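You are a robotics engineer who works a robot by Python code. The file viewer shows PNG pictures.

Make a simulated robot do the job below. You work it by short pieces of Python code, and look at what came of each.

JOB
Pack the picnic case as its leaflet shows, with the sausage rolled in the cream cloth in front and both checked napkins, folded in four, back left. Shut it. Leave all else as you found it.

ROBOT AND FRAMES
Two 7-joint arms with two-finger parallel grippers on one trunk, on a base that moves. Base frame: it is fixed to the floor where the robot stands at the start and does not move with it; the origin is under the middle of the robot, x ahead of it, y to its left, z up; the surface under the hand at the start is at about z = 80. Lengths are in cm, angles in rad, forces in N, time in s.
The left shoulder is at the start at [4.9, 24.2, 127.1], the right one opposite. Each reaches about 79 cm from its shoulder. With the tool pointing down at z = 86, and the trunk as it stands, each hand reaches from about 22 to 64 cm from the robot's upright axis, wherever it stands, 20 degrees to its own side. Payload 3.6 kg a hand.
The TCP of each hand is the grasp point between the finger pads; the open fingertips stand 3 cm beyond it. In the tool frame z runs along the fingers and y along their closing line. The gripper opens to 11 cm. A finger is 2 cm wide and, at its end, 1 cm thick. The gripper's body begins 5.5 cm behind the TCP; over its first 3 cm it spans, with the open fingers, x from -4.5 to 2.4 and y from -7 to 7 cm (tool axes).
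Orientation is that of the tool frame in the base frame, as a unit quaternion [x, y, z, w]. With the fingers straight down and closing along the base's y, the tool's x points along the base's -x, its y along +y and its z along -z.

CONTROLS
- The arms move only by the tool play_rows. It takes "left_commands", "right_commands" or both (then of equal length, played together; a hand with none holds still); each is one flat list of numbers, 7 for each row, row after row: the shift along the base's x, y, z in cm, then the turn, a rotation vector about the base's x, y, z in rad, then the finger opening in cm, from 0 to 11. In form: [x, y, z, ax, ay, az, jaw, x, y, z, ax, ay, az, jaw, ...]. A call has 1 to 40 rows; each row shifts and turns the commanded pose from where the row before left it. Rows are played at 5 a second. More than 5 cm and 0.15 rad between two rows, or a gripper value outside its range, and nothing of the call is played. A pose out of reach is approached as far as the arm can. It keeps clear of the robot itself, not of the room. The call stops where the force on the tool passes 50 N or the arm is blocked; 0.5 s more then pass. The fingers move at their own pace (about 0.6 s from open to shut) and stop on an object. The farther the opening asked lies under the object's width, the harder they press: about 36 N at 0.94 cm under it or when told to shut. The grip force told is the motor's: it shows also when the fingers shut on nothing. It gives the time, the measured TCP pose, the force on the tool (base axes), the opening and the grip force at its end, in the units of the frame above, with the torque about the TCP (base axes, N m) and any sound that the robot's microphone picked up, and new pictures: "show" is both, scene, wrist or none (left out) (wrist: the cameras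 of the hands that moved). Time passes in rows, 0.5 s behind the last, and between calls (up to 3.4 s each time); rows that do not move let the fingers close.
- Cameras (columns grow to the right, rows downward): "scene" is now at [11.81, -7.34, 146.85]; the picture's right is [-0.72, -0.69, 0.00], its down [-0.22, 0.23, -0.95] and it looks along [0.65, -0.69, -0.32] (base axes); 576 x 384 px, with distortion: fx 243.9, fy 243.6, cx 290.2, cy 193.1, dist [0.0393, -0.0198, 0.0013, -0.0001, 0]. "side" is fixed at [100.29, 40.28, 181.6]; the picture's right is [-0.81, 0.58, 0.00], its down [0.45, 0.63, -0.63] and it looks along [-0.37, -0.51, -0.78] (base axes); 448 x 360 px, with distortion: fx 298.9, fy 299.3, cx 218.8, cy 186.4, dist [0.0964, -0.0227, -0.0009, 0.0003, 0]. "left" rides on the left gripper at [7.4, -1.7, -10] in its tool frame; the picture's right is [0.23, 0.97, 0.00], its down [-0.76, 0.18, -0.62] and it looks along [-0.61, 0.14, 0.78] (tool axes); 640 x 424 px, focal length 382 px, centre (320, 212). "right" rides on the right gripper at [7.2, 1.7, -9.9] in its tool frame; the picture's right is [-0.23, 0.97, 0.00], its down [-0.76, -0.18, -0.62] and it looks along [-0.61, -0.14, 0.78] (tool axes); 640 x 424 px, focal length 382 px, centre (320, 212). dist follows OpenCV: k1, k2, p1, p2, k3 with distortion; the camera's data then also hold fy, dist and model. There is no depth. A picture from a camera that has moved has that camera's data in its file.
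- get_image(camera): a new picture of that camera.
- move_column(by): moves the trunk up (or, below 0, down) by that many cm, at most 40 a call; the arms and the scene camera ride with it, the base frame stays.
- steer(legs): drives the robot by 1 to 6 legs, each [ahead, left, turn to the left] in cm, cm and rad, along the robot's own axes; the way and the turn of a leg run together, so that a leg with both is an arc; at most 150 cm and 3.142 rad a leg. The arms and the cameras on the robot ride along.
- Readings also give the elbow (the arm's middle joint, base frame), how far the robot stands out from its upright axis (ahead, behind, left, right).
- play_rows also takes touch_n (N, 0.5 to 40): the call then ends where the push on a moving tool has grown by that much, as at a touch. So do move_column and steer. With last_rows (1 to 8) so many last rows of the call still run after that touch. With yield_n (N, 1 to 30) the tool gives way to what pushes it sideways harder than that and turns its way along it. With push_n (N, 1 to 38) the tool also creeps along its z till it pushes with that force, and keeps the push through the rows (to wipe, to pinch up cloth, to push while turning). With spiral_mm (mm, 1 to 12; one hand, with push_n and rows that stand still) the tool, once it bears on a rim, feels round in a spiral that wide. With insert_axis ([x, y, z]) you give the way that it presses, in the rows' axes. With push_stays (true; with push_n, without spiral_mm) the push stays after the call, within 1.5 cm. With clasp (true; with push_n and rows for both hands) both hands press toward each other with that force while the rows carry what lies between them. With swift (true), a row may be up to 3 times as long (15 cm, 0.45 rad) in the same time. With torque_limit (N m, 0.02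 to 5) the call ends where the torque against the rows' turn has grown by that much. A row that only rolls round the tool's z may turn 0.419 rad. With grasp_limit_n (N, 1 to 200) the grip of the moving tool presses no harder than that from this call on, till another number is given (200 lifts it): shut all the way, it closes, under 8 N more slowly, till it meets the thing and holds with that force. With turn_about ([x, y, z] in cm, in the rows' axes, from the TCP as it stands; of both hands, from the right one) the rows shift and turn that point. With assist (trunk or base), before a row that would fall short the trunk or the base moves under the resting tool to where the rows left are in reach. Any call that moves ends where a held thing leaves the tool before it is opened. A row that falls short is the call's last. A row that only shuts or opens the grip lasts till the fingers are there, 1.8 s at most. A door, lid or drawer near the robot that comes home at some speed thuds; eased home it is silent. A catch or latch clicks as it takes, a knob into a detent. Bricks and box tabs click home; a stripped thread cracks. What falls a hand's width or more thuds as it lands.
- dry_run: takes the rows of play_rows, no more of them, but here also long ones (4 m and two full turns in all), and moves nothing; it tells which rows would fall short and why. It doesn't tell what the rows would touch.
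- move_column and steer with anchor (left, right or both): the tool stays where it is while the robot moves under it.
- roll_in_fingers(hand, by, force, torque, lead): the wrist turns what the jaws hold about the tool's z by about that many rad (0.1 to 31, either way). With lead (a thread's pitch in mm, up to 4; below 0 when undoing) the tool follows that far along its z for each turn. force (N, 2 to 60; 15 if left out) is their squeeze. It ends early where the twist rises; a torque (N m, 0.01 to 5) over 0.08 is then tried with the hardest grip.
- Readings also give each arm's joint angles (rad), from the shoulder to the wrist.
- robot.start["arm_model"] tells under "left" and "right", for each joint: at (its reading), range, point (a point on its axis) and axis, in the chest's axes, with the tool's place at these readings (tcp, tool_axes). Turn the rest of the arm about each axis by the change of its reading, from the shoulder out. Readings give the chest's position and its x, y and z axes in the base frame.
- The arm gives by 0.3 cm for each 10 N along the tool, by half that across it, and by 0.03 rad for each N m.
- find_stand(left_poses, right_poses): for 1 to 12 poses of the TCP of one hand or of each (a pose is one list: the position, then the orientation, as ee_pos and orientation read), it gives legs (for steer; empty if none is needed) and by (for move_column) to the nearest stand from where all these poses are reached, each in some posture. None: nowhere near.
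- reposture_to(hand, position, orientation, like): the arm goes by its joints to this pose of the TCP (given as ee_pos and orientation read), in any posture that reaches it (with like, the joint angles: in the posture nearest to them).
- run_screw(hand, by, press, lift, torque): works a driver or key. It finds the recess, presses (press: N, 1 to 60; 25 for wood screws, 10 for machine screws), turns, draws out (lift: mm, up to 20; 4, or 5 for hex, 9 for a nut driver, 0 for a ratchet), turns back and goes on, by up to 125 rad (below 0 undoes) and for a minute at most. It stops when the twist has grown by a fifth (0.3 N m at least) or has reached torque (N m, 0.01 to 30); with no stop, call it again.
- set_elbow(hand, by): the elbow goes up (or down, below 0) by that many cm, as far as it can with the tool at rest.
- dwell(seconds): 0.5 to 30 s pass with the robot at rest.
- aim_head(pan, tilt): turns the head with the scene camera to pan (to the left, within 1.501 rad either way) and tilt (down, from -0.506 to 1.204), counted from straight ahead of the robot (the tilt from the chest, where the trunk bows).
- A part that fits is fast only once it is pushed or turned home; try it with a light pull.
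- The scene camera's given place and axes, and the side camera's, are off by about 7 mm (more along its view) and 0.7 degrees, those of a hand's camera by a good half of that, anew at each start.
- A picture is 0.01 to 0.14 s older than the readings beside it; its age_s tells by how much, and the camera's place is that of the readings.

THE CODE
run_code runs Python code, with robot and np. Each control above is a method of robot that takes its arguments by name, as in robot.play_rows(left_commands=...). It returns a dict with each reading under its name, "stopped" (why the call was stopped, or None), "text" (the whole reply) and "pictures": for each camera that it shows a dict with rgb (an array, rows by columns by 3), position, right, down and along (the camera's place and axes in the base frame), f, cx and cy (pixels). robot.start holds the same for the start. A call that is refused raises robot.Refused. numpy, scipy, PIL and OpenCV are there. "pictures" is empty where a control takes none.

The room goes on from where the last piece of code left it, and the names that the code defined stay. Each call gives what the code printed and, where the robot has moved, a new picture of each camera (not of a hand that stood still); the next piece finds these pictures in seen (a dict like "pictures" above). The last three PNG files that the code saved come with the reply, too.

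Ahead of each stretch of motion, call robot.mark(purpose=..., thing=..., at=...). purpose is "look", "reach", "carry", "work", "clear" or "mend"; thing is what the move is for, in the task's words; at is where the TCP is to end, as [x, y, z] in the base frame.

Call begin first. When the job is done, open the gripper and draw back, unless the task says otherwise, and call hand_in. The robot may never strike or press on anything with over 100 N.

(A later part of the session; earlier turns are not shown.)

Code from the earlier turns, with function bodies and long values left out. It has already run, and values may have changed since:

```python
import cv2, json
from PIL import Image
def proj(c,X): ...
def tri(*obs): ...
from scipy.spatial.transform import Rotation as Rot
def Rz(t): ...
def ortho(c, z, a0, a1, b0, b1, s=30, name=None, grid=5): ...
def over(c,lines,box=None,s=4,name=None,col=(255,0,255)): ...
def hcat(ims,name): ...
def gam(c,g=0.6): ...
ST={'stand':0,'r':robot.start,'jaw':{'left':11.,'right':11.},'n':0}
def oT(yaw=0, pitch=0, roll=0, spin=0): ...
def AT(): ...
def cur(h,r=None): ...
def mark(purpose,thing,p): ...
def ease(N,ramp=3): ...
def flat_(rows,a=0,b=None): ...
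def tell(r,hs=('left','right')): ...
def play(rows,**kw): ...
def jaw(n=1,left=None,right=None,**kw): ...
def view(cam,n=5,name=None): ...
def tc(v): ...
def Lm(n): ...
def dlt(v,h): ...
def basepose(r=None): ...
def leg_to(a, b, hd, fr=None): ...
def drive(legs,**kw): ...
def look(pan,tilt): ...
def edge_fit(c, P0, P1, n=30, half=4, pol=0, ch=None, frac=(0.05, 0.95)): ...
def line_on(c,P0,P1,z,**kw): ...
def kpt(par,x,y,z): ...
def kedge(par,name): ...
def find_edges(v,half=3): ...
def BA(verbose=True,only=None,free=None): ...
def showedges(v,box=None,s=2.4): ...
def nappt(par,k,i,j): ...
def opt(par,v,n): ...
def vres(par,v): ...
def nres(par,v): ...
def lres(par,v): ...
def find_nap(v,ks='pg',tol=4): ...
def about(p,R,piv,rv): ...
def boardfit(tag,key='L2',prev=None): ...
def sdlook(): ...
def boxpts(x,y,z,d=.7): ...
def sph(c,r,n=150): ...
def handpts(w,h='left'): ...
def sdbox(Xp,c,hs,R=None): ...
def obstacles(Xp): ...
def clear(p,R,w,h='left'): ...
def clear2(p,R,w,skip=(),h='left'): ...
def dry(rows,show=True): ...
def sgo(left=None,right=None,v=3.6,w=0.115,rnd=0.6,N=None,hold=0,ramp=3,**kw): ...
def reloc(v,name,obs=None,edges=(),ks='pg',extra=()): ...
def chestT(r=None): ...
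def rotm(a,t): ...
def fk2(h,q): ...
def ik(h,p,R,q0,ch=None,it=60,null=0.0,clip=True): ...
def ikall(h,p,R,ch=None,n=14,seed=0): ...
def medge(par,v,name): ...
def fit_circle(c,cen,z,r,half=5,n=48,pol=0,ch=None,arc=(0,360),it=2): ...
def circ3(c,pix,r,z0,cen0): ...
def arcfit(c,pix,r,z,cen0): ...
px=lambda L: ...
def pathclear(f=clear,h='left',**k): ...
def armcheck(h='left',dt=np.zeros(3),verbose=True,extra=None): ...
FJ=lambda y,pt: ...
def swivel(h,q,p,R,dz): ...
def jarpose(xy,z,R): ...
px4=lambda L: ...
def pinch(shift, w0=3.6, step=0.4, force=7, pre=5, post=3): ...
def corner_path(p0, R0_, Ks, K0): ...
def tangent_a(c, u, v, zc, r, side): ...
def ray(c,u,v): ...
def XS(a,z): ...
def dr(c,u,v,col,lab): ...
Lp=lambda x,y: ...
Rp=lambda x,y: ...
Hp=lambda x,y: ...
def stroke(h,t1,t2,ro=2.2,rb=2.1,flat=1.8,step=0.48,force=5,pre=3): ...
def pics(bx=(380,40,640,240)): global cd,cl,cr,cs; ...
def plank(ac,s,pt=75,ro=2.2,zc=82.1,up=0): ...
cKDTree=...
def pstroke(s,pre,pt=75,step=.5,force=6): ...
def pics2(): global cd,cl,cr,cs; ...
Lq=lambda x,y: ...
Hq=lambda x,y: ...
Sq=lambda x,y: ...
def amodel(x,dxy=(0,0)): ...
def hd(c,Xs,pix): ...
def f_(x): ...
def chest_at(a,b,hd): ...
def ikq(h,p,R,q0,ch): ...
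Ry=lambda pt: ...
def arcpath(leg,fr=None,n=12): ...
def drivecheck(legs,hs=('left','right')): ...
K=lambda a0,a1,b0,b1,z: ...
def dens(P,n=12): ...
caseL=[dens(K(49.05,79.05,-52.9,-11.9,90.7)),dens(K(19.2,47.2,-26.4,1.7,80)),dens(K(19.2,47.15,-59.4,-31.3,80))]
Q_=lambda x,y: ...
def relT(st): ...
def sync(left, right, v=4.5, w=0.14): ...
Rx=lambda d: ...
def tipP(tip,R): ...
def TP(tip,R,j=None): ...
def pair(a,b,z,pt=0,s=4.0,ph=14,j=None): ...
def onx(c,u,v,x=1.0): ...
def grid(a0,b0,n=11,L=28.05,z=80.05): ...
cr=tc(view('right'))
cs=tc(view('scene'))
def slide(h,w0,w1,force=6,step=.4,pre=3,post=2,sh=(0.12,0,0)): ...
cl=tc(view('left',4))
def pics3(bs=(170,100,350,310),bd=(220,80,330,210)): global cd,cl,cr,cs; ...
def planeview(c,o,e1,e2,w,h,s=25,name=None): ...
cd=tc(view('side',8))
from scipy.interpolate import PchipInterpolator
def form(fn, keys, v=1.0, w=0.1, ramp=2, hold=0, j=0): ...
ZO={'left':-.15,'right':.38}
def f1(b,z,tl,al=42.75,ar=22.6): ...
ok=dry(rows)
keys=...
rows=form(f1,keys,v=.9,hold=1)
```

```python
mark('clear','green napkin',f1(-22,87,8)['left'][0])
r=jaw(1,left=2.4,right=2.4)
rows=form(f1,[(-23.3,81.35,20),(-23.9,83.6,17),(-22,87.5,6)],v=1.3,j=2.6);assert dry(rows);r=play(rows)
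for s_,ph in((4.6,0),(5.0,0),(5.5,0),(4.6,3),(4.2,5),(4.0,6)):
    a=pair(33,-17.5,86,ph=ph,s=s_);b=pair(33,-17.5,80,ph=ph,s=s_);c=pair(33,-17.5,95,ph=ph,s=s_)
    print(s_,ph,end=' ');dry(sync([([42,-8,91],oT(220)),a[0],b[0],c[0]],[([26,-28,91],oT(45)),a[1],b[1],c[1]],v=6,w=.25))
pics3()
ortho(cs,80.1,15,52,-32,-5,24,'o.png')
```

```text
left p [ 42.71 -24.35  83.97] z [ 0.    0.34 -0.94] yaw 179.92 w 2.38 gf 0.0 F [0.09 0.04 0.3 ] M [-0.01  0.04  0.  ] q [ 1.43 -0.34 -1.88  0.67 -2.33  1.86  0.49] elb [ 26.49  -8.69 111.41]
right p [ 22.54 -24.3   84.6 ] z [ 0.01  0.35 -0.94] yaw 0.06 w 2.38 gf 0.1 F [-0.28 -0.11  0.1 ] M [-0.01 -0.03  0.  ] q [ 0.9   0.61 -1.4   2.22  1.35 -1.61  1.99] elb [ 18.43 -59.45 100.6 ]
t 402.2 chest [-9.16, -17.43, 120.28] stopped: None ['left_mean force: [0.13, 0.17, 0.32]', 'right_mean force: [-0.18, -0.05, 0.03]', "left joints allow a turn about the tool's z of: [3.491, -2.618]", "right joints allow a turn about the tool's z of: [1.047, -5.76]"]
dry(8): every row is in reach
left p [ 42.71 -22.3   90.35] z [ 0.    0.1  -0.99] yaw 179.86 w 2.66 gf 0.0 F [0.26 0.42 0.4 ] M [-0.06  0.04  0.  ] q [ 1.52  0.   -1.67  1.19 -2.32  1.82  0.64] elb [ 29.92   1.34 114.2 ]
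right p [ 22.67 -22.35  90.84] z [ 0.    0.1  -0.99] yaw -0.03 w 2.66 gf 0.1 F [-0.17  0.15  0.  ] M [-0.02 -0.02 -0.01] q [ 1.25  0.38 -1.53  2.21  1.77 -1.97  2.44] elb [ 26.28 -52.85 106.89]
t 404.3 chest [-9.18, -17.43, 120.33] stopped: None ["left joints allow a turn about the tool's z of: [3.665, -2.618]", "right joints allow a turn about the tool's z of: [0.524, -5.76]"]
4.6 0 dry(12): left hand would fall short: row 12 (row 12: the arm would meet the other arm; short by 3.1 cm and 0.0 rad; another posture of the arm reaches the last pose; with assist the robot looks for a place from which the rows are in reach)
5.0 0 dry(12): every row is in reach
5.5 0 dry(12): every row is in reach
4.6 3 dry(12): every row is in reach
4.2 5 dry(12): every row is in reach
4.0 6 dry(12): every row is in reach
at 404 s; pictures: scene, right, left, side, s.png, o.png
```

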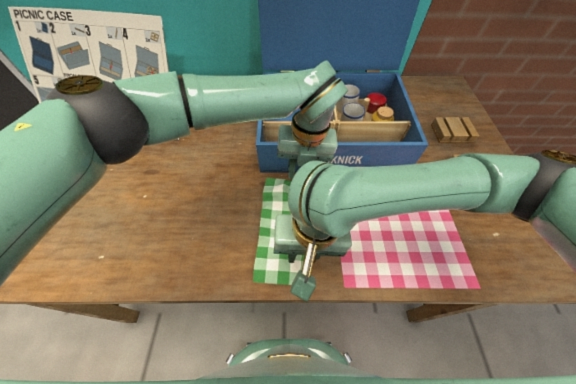

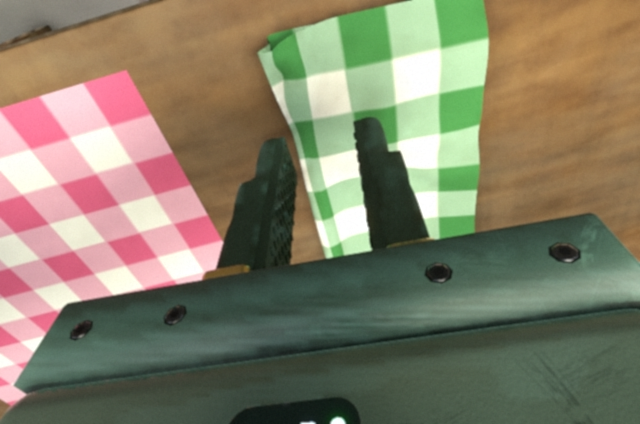

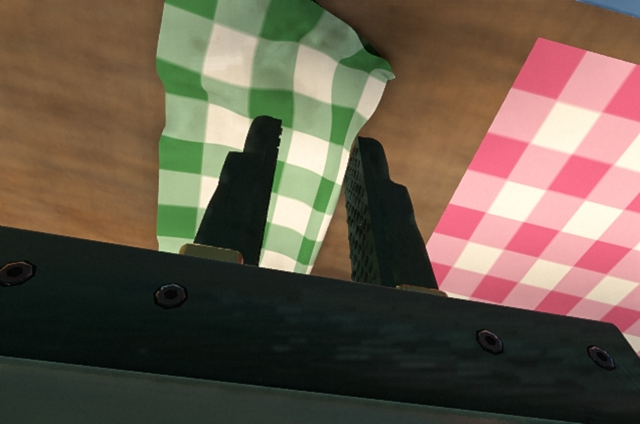

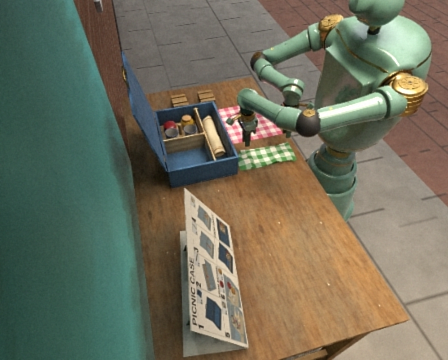

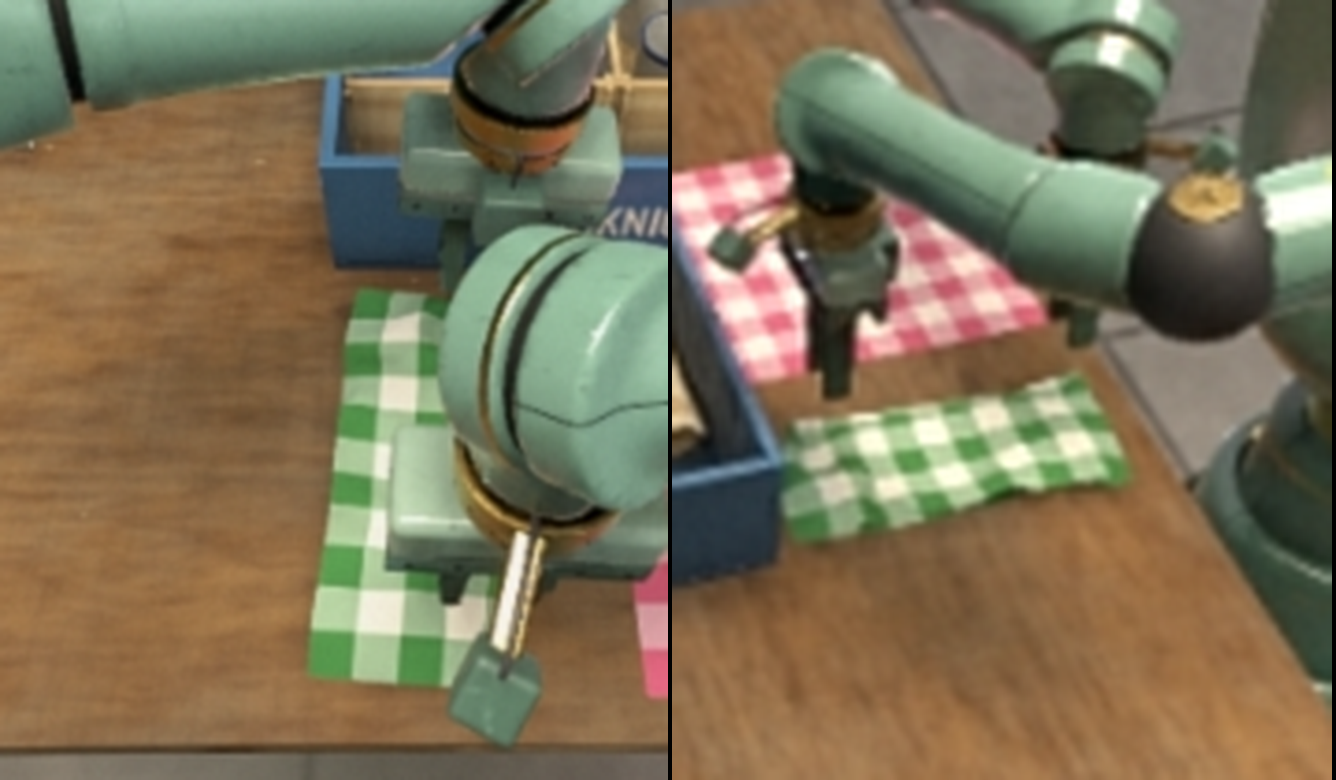

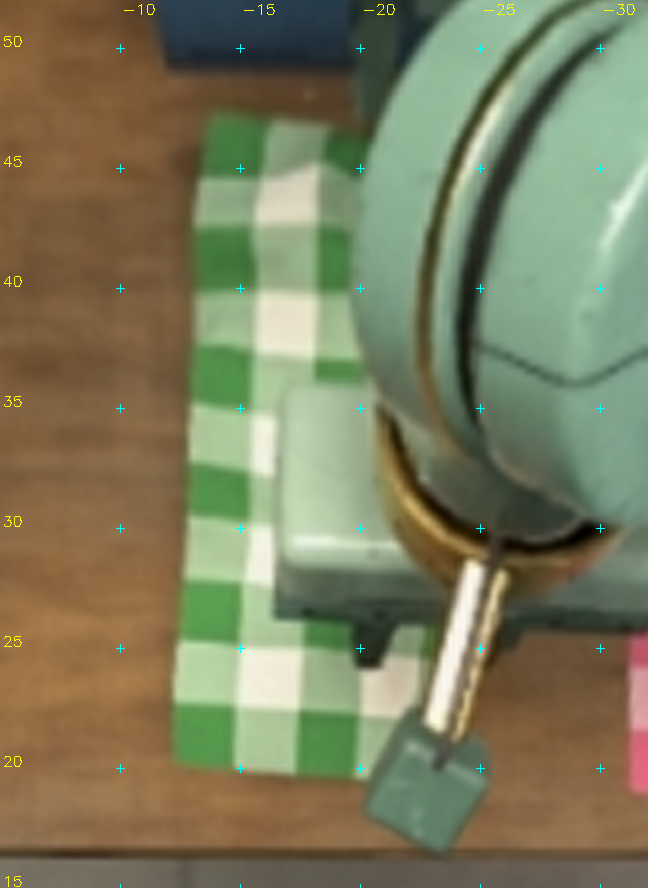

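```python
hcat([ortho(gam(cl,.8),79.95,15,50,-30,-8,26),ortho(cr,80.45,15,50,-30,-8,26),ortho(tc(view('side',8)),80.1,15,50,-30,-8,26)],'o.png')
```

```text
at 404 s; pictures: o.png
```

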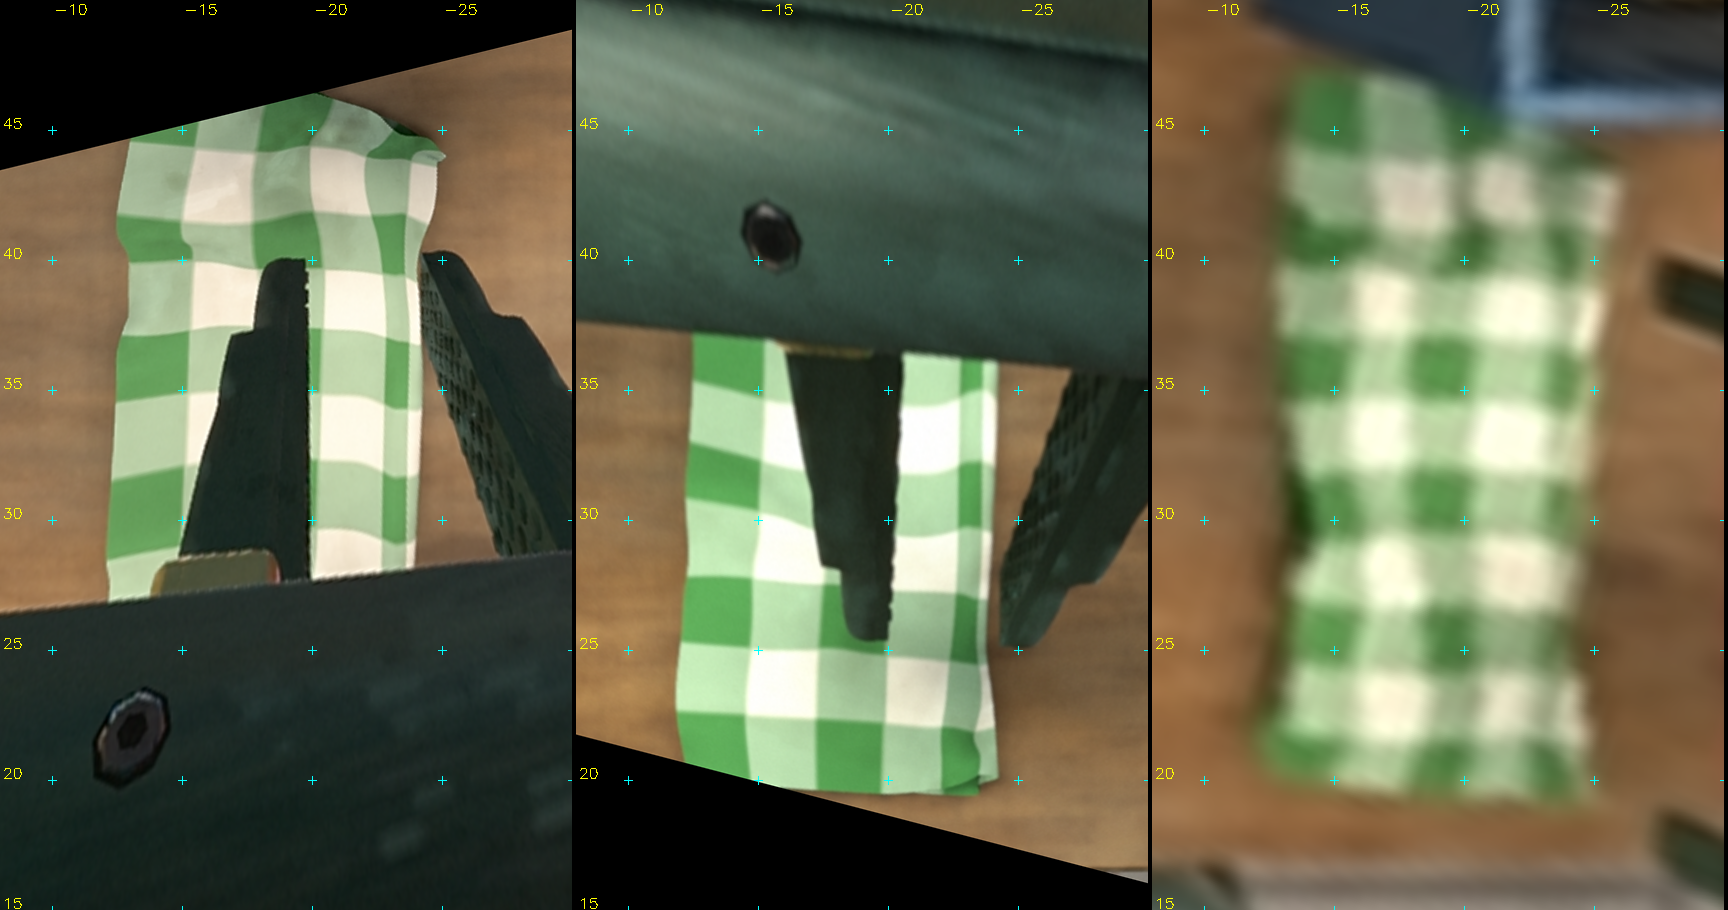

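```python
def f2(a,b,z,ang,s,ph,pt=0,tl=0):
    # ang 0: left hand far, right hand near; ang 90: side by side
    Q=Ry(pt)*Rx(tl)*Rz(np.radians(ang));c=np.array([a,b,z]);RL=Q*Ry(-ph)*oT(180);RR_=Q*Ry(ph)*oT(0);e=Rz(np.radians(ang)).apply([s,0,0])
    return {'left':(tipP(c+e+[0,0,ZO['left']],RL),RL),'right':(tipP(c-e+[0,0,ZO['right']],RR_),RR_)}
def gap():
    PL,QL,JL=ST['path']['left'];PR,QR,JR=ST['path']['right'];o=[]
    for i in range(len(PL)):
        HL,HR=handpts(JL[i],'left'),handpts(JR[i],'right')
        o.append(min(cKDTree(QL[i].apply(HL[k])+PL[i]).query(QR[i].apply(HR[k2])+PR[i])[0].min() for k in HL for k2 in HR))
    return np.round(o,1)
keys=[(32.7,-21.8,87.5,0,10,0,0,6),(33,-19.5,87,45,8.5,2,0,2),(33.2,-18.1,85,84,5.6,4,0,0),(33.2,-17.9,82.7,90,4.4,4,0,0)]
rows=form(f2,keys,v=2.2,w=.13,hold=1,j=4.0);print(gap());assert dry(rows)
mark('reach','green napkin',f2(*keys[-1])['left'][0]-[0,0,2.6])
r=play(rows)
pics3()
hcat([ortho(gam(cl,.8),80.0,18,49,-28,-8,28),ortho(cr,80.5,18,49,-28,-8,28)],'o.png')
```

```text
[9.5 9.6 9.5 9.4 9.2 8.9 8.5 8.2 7.8 7.3 6.7 5.8 4.7 3.4 1.8 1.1]
dry(16): every row is in reach
left p [ 33.21 -13.27  85.53] z [-0.   -0.07 -1.  ] yaw -89.92 w 3.96 gf 0.0 F [0.37 0.14 0.3 ] M [-0.01  0.06 -0.01] q [ 1.18  0.47 -1.46  1.86 -2.61  1.82  2.37] elb [ 24.78  15.63 105.79]
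right p [ 33.2  -22.5   86.08] z [-0.01  0.07 -1.  ] yaw 90.19 w 3.96 gf 0.1 F [-0.07  0.19  0.1 ] M [-0.04  0.01  0.  ] q [ 1.05  0.31 -1.29  1.78  1.68 -2.05  0.44] elb [ 23.93 -50.97 102.09]
t 407.8 chest [-9.15, -17.4, 120.29] stopped: None ["left joints allow a turn about the tool's z of: [5.934, -0.873]", "right joints allow a turn about the tool's z of: [2.618, -3.491]"]
at 408 s; pictures: scene, right, left, side, s.png, o.png
```

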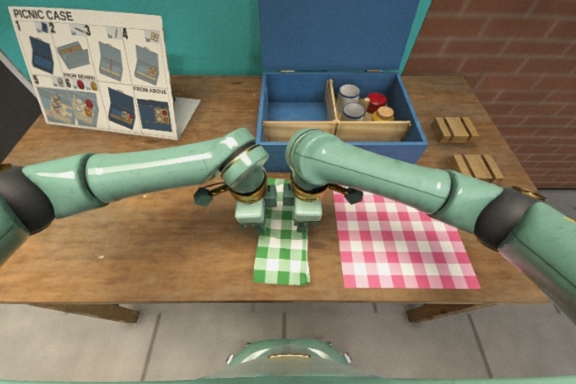

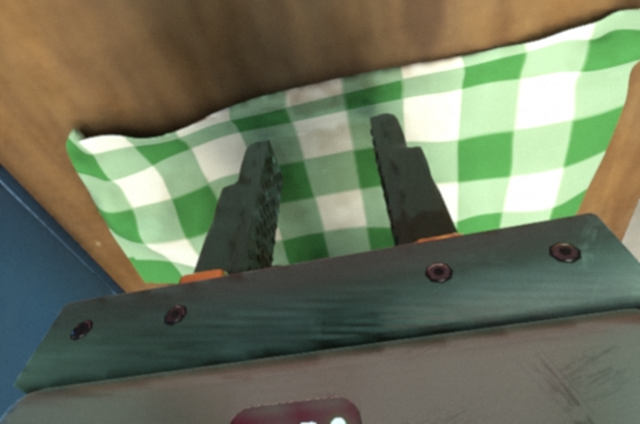

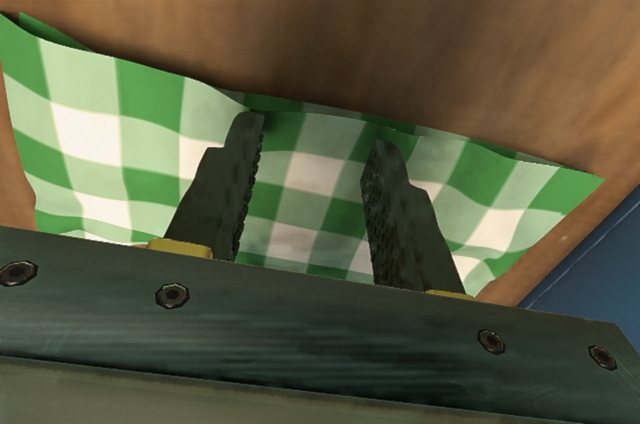

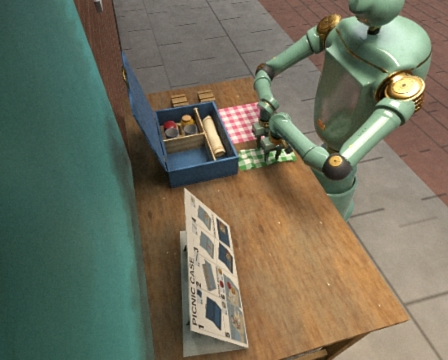

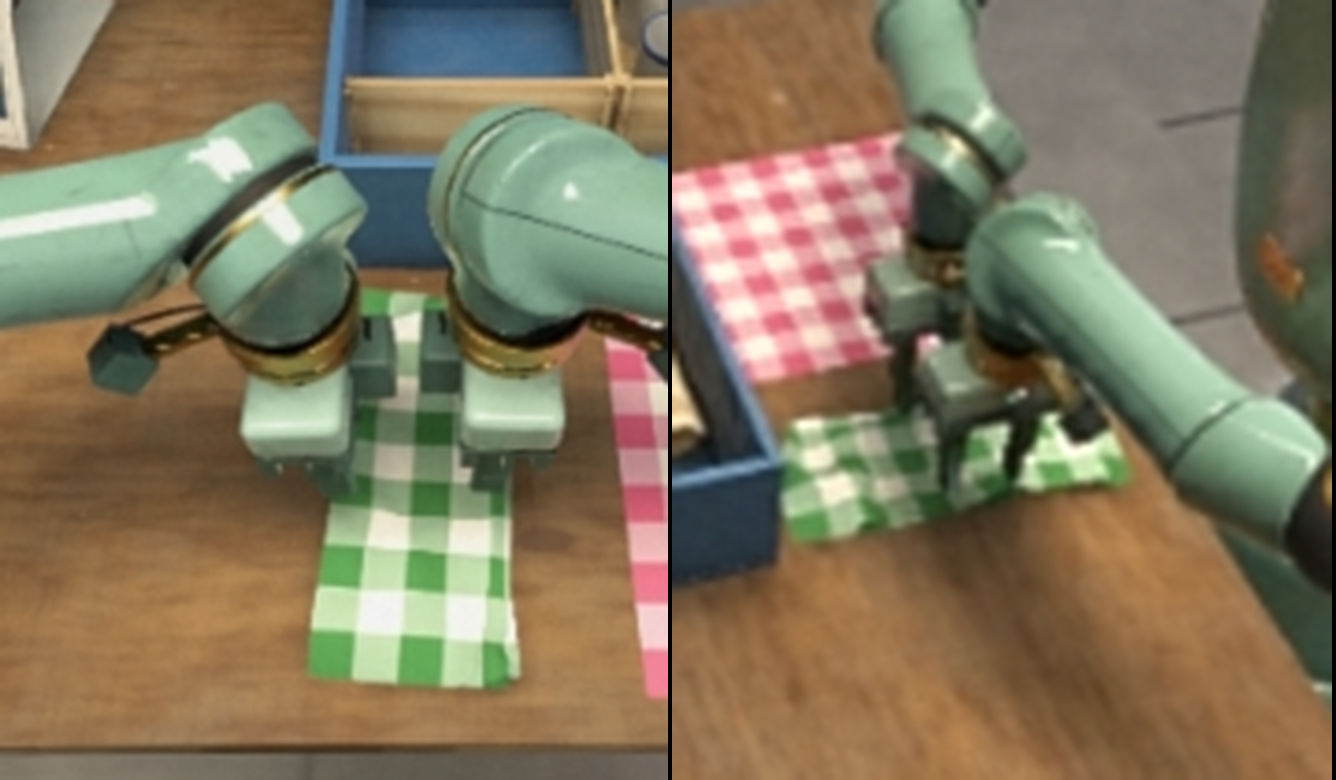

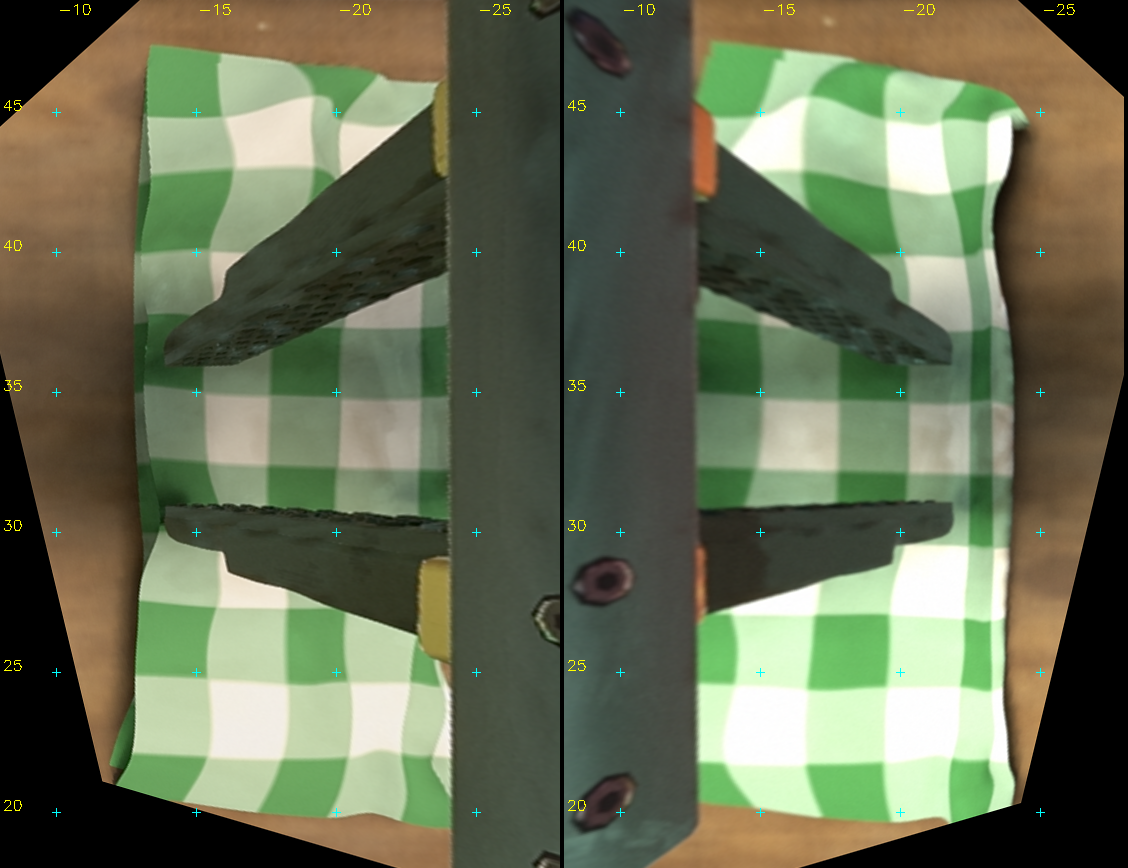

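```python
keys=[(33.2,-17.9,82.7,90,4.4,4,0,0),(33.45,-18.45,81.6,90,4.35,4,0,0),(33.48,-18.45,80.45,90,4.35,4,0,0)]
rows=form(f2,keys,v=.7,j=4.2,ramp=1);assert dry(rows);r=play(rows)
mark('work','green napkin',f2(*keys[-1])['left'][0])
r=slide(['left','right'],4.2,0,force=7,step=.42,pre=5,post=3,sh=(0,-.13,0))
pics3()
hcat([over(gam(cl,.6),[],box=(180,20,460,230),s=2.8),over(gam(cr,.7),[],box=(180,20,460,230),s=2.8)],'a.png')
```

```text
dry(5): every row is in reach
left p [ 33.47 -13.88  83.3 ] z [ 0.   -0.07 -1.  ] yaw -89.91 w 4.18 gf 0.1 F [-0.11  0.28  0.4 ] M [-0.02 -0.01 -0.02] q [ 1.14  0.44 -1.47  1.8  -2.63  1.77  2.37] elb [ 24.41  14.96 104.61]
right p [ 33.47 -23.01  83.84] z [ 0.    0.07 -1.  ] yaw 89.67 w 3.96 gf 0.1 F [-0.4   0.49  0.2 ] M [-0.07 -0.05  0.  ] q [ 1.    0.32 -1.28  1.75  1.6  -2.    0.38] elb [ 22.99 -51.36 100.92]
t 409.4 chest [-9.15, -17.4, 120.29] stopped: None ["left joints allow a turn about the tool's z of: [5.934, -0.873]", "right joints allow a turn about the tool's z of: [2.618, -3.316]"]
left p [ 33.56 -14.08  82.94] z [ 0.01 -0.08 -1.  ] yaw -90.31 w 0.18 gf 36.2 F [-0.75 -0.83  5.6 ] M [0.01 0.03 0.  ] q [ 1.13  0.44 -1.47  1.78 -2.64  1.76  2.35] elb [ 24.29  14.71 104.31]
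right p [ 33.55 -23.01  83.55] z [ 0.    0.07 -1.  ] yaw 90.17 w 0.22 gf 36.3 F [-0.79  1.2   7.8 ] M [-0.05  0.02  0.  ] q [ 1.    0.32 -1.29  1.74  1.58 -1.98  0.36] elb [ 22.96 -51.23 100.9 ]
t 429.1 chest [-9.23, -17.36, 120.27] stopped: None ["left joints allow a turn about the tool's z of: [5.934, -0.698]", "right joints allow a turn about the tool's z of: [2.618, -3.316]"]
at 429 s; pictures: scene, right, left, side, s.png, a.png
```

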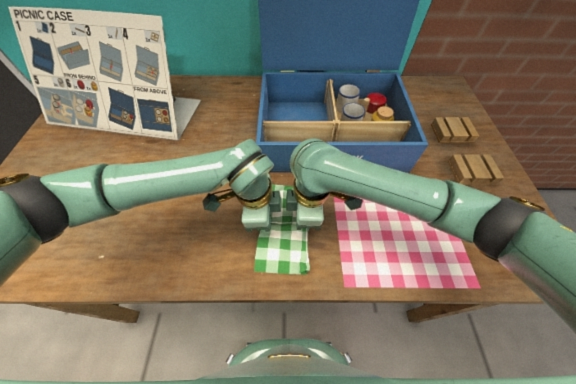

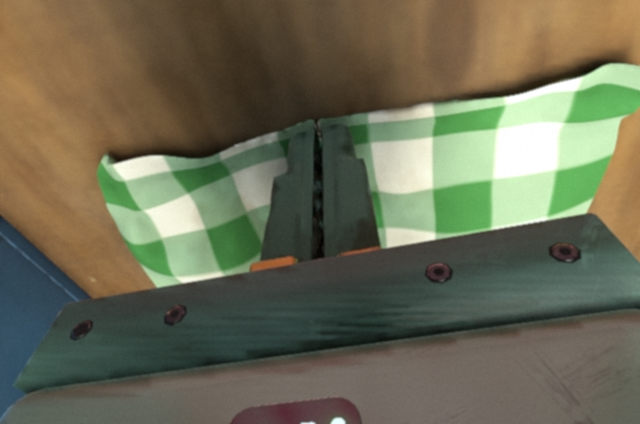

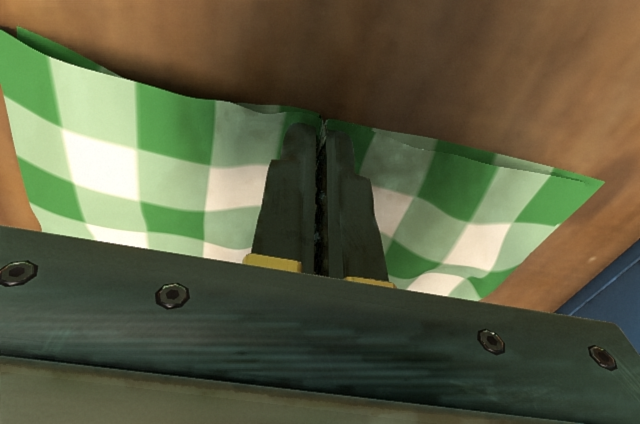

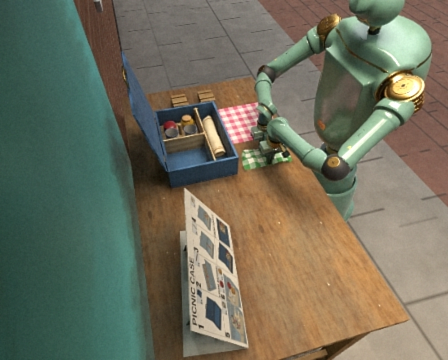

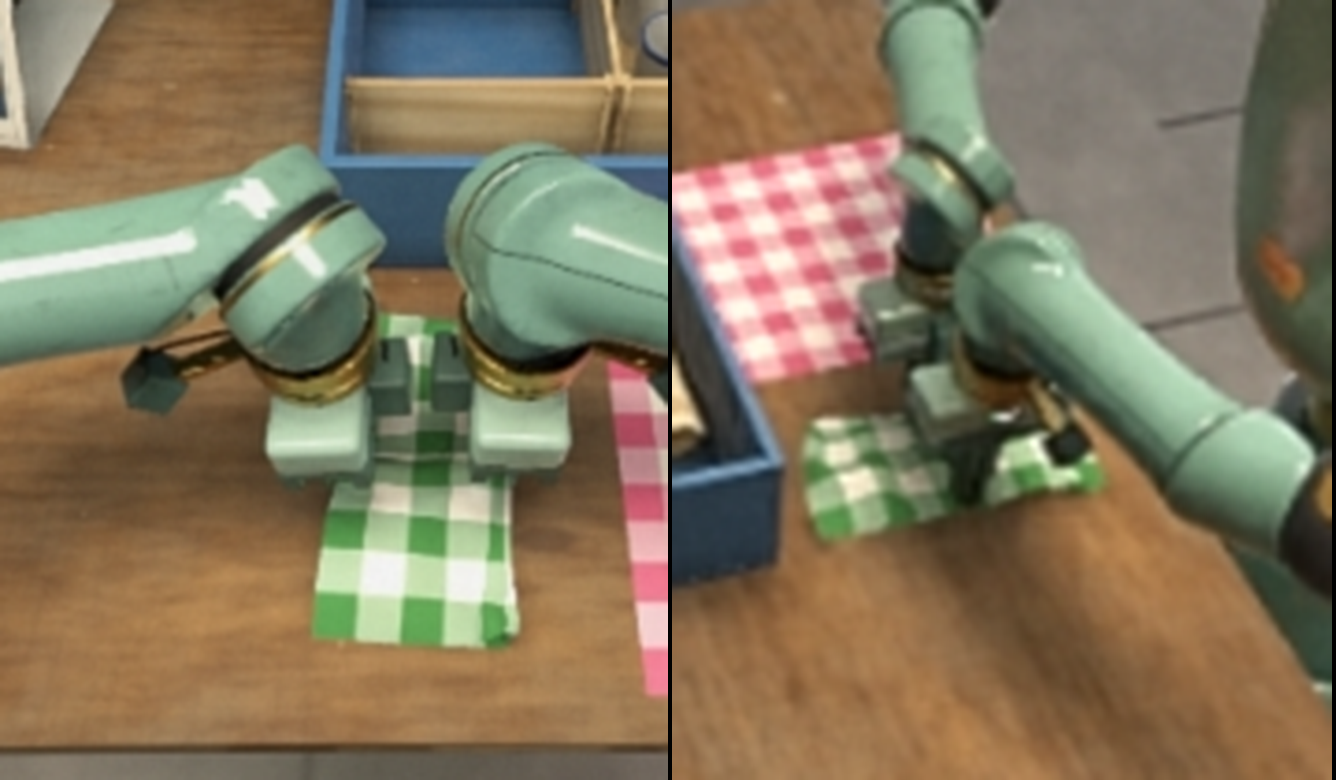

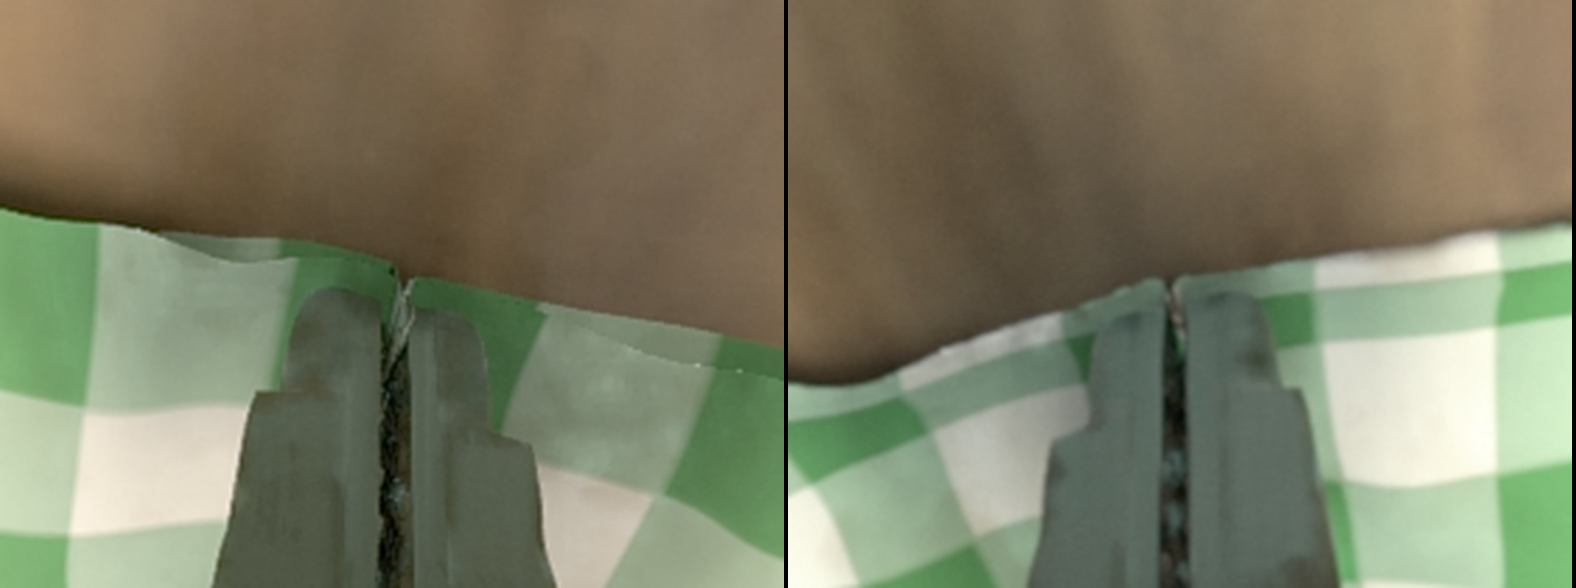

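```python
keys=[(33.55,-18.55,80.1,90,4.27,4,0,0),(33.55,-18.55,85,90,4.35,5,0,0)]
rows=form(f2,keys,v=.9,j=0,hold=1);assert dry(rows)
mark('work','green napkin',f2(33.55,-18.55,95,90,4.35,5)['left'][0])
r=play(rows)
pics3()
hcat([over(gam(cl,.6),[],box=(100,0,540,260),s=2.2),over(gam(cd,.7),[],box=(235,130,305,185),s=10)],'a.png')
```

```text
dry(9): every row is in reach
left p [ 33.6  -13.95  87.57] z [-0.01 -0.08 -1.  ] yaw -89.83 w 0.18 gf 35.8 F [ 0.25 -1.19  0.1 ] M [-0.03  0.02 -0.02] q [ 1.22  0.45 -1.44  1.86 -2.58  1.86  2.36] elb [ 25.47  15.28 106.71]
right p [ 33.55 -23.2   88.08] z [-0.    0.09 -1.  ] yaw 90.00 w 0.18 gf 35.5 F [-0.26  1.51  0.1 ] M [-0.03 -0.01  0.01] q [ 1.1   0.35 -1.29  1.82  1.74 -2.05  0.46] elb [ 24.5  -52.14 103.48]
t 431.1 chest [-9.12, -17.43, 120.28] stopped: None ["left joints allow a turn about the tool's z of: [5.76, -0.873]", "right joints allow a turn about the tool's z of: [2.618, -3.491]"]
at 431 s; pictures: scene, right, left, side, s.png, a.png
```

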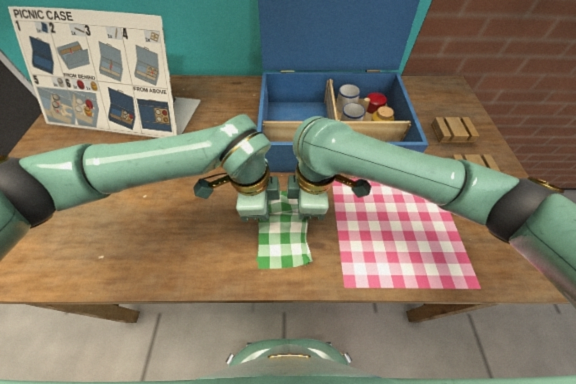

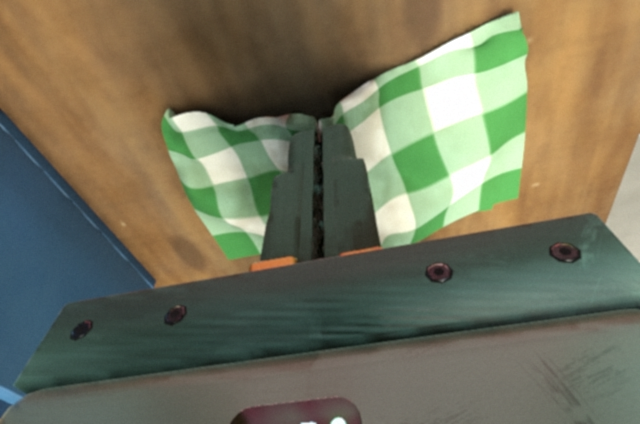

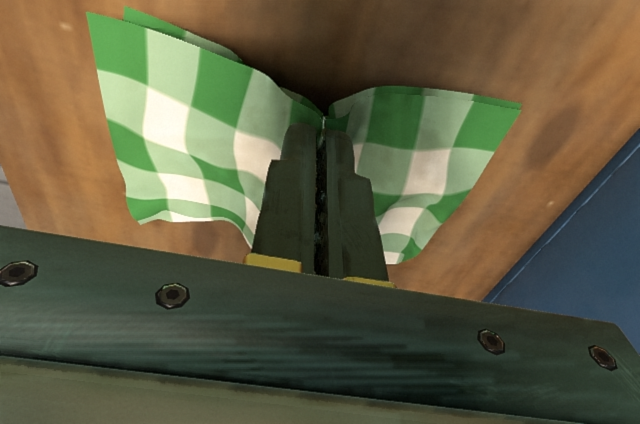

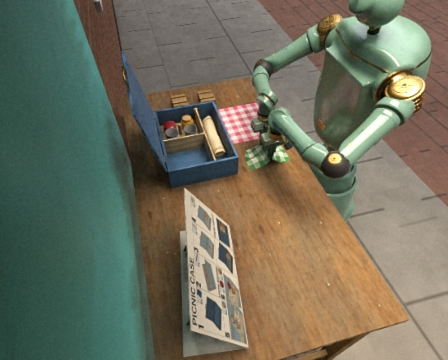

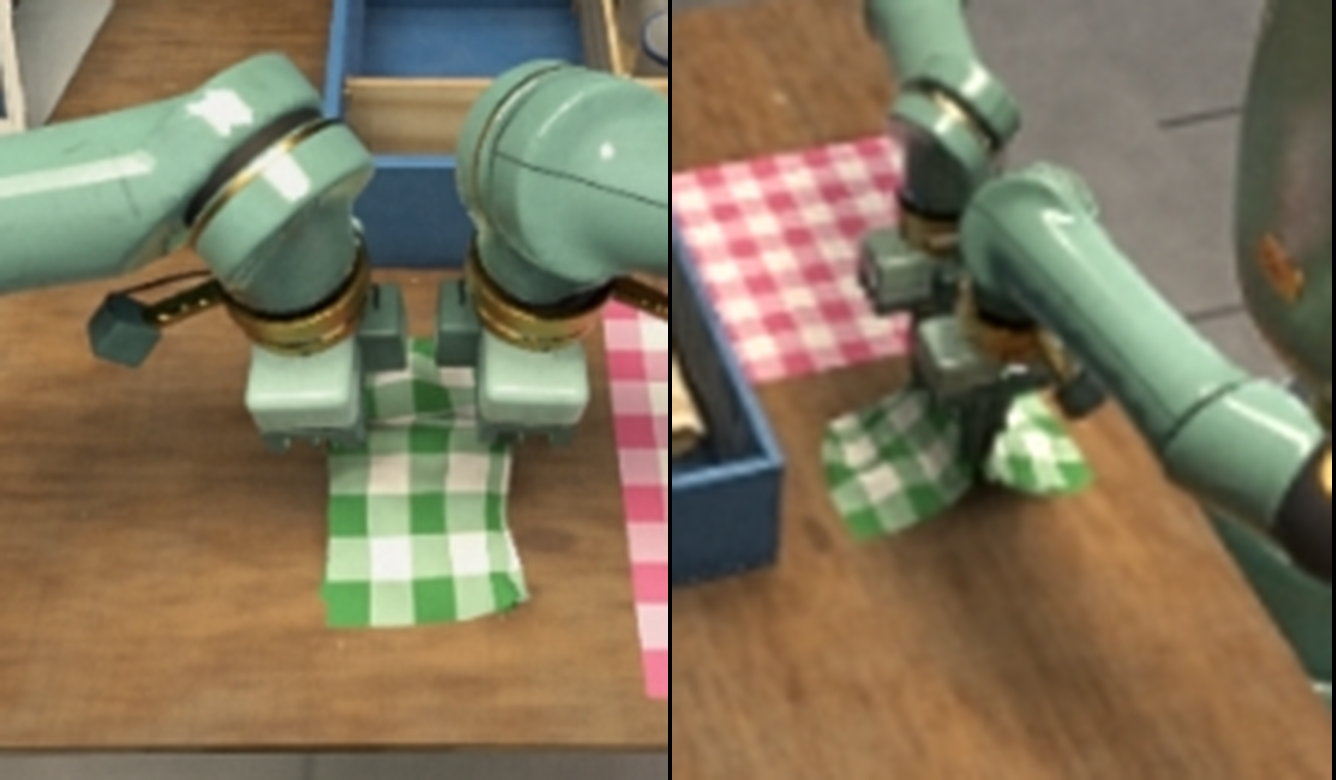

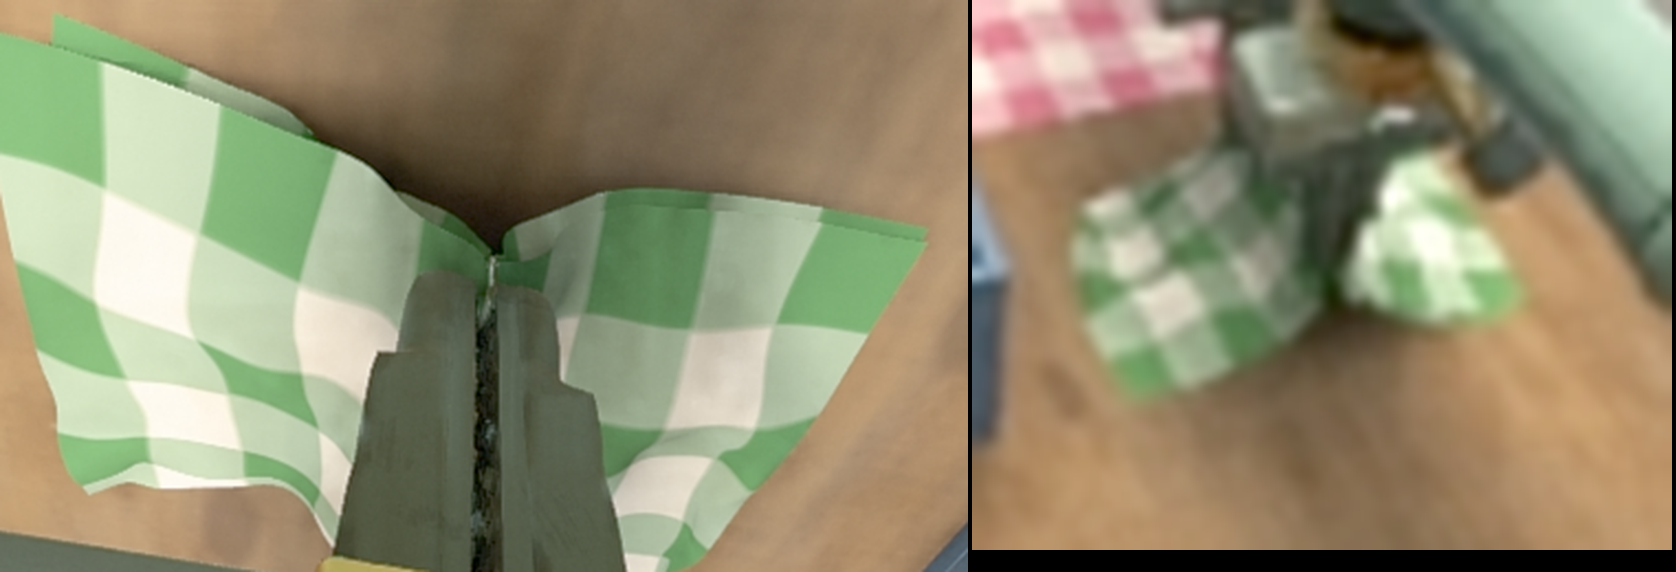

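```python
keys=[(33.55,-18.55,84.9,90,4.33,5,0,0),(33.6,-18.6,94,90,4.27,6,0,0),(38,-19.3,102,90,4.27,6,8,0),(42,-19.9,105.5,90,4.27,6,15,0)]
rows=form(f2,keys,v=1.6,j=0,hold=2);print(gap().min());assert dry(rows)
mark('carry','green napkin',f2(63.2,-22.5,82.4,90,4.27,6,8)['left'][0])
r=play(rows)
pics3(bs=(190,20,390,220),bd=(190,50,320,190))
leg=leg_to(2.2,-22.5,0);print(leg)
```

```text
1.3
dry(19): every row is in reach
left p [ 41.16 -15.3  108.24] z [ 0.26 -0.11 -0.96] yaw -89.91 w 0.18 gf 35.7 F [ 0.07 -0.19  0.1 ] M [ 0.    0.05 -0.03] q [ 1.66  0.4  -1.3   1.83 -2.48  2.05  2.25] elb [ 29.11  13.88 119.29]
right p [ 41.29 -24.5  108.74] z [ 0.26  0.11 -0.96] yaw 89.83 w 0.18 gf 35.9 F [-0.76  0.56 -0.1 ] M [-0.05 -0.05 -0.02] q [ 1.56  0.36 -1.17  1.82  2.07 -2.24  0.56] elb [ 29.2  -52.68 116.79]
t 435.5 chest [-9.11, -17.44, 120.24] stopped: None ['left_mean force: [0.16, -0.24, 0.16]', 'right_mean force: [-0.51, 0.94, 0.04]', "left joints allow a turn about the tool's z of: [5.585, -1.047]", "right joints allow a turn about the tool's z of: [3.491, -3.84]"]
[9.35, -2.63, 0.0018]
at 436 s; pictures: scene, right, left, side, s.png
```

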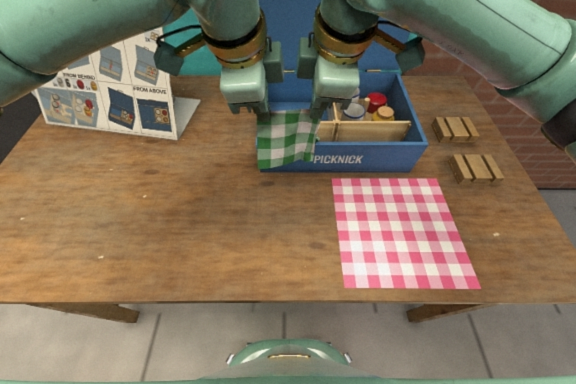

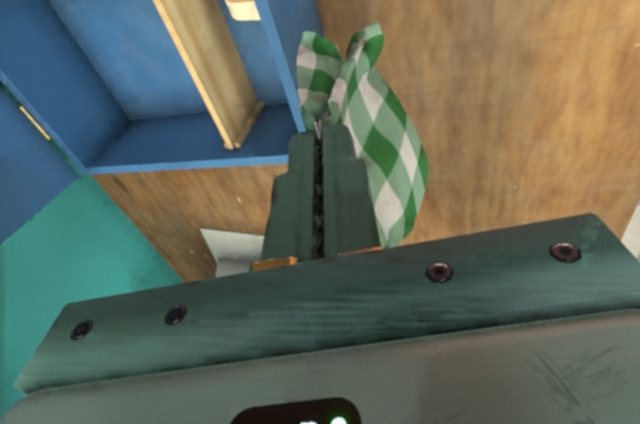

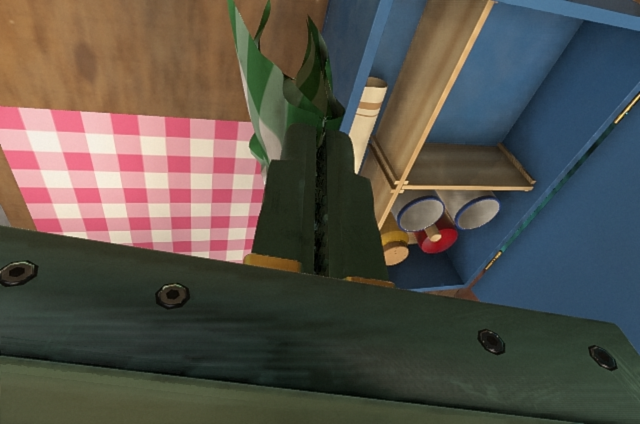

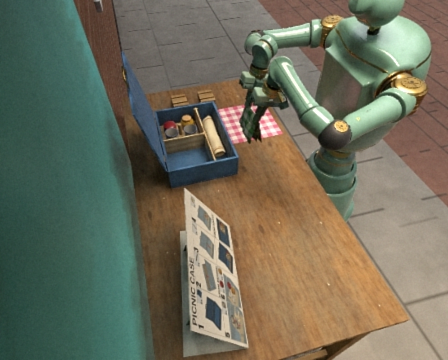

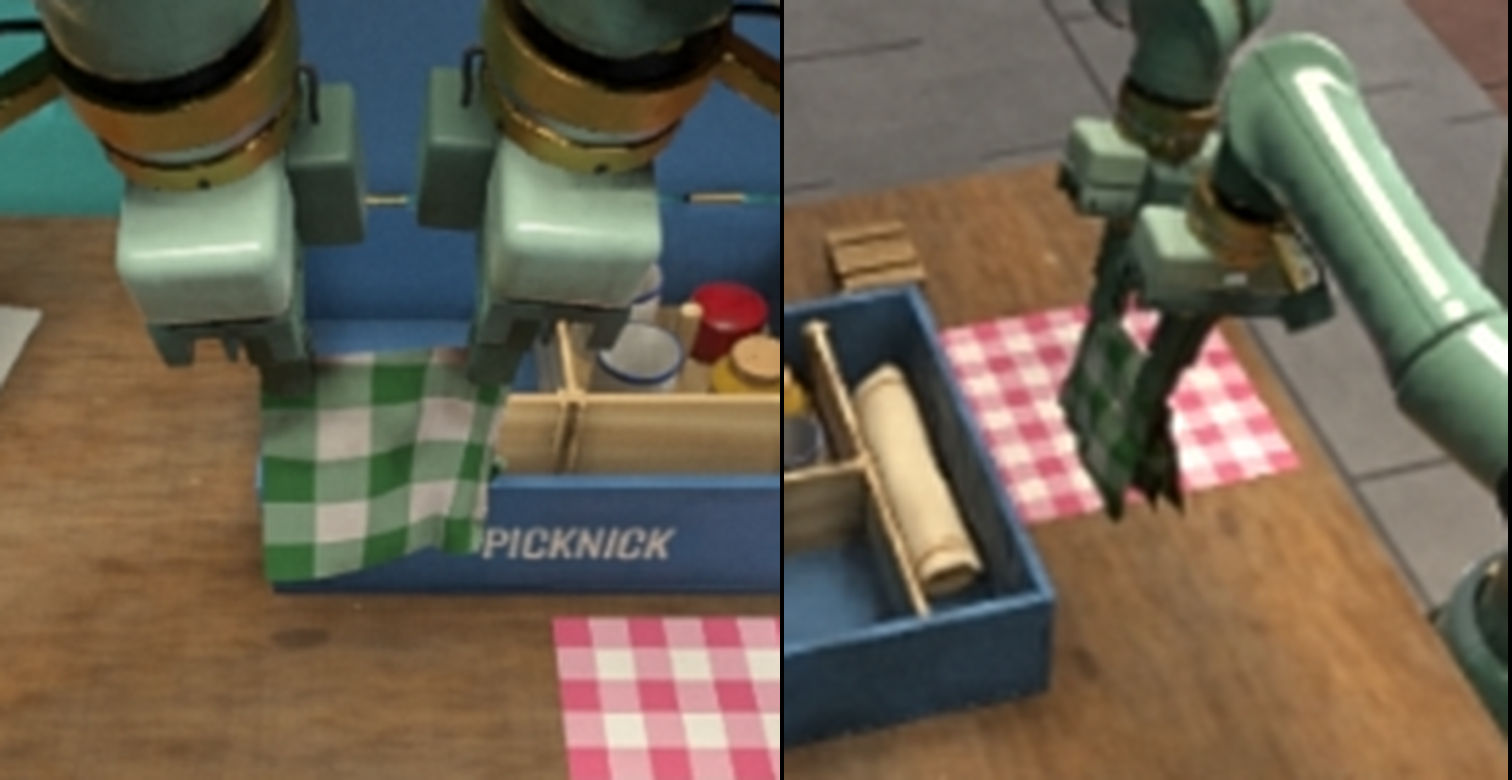

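```python
r=drive([[9.35,-2.63,0.0]])
vs=view('scene',6);cs=tc(vs)
over(cs,[caseL[0],caseL[2]],s=2.4,name='s.png')
cl=tc(view('left',3));cr=tc(view('right',3));cd=tc(view('side',6))
hcat([over(gam(cd,.7),[],box=(195,70,285,170),s=8),over(gam(cl,.6),[],box=(200,0,400,200),s=4)],'a.png')
```

```text
left p [ 50.53 -17.9  108.27] z [ 0.26 -0.11 -0.96] yaw -90.00 w 0.18 gf 36.1 F [ 0.07 -0.19  0.3 ] M [ 0.    0.05 -0.03] q [ 1.66  0.4  -1.3   1.83 -2.48  2.05  2.24] elb [ 38.56  11.34 119.31]
right p [ 50.53 -27.13 108.74] z [ 0.26  0.1  -0.96] yaw 89.74 w 0.18 gf 35.7 F [-0.88  0.62  0.2 ] M [-0.04 -0.07 -0.02] q [ 1.56  0.36 -1.17  1.82  2.07 -2.23  0.56] elb [ 38.5  -55.29 116.8 ]
t 440.6 chest [-1.36, -23.15, 120.25] stopped: None []
base [  1.89 -22.39  -0.45] [53.0, 30.0, 40.0, 40.0]
at 443 s; pictures: scene, right, left, side, s.png, a.png
```

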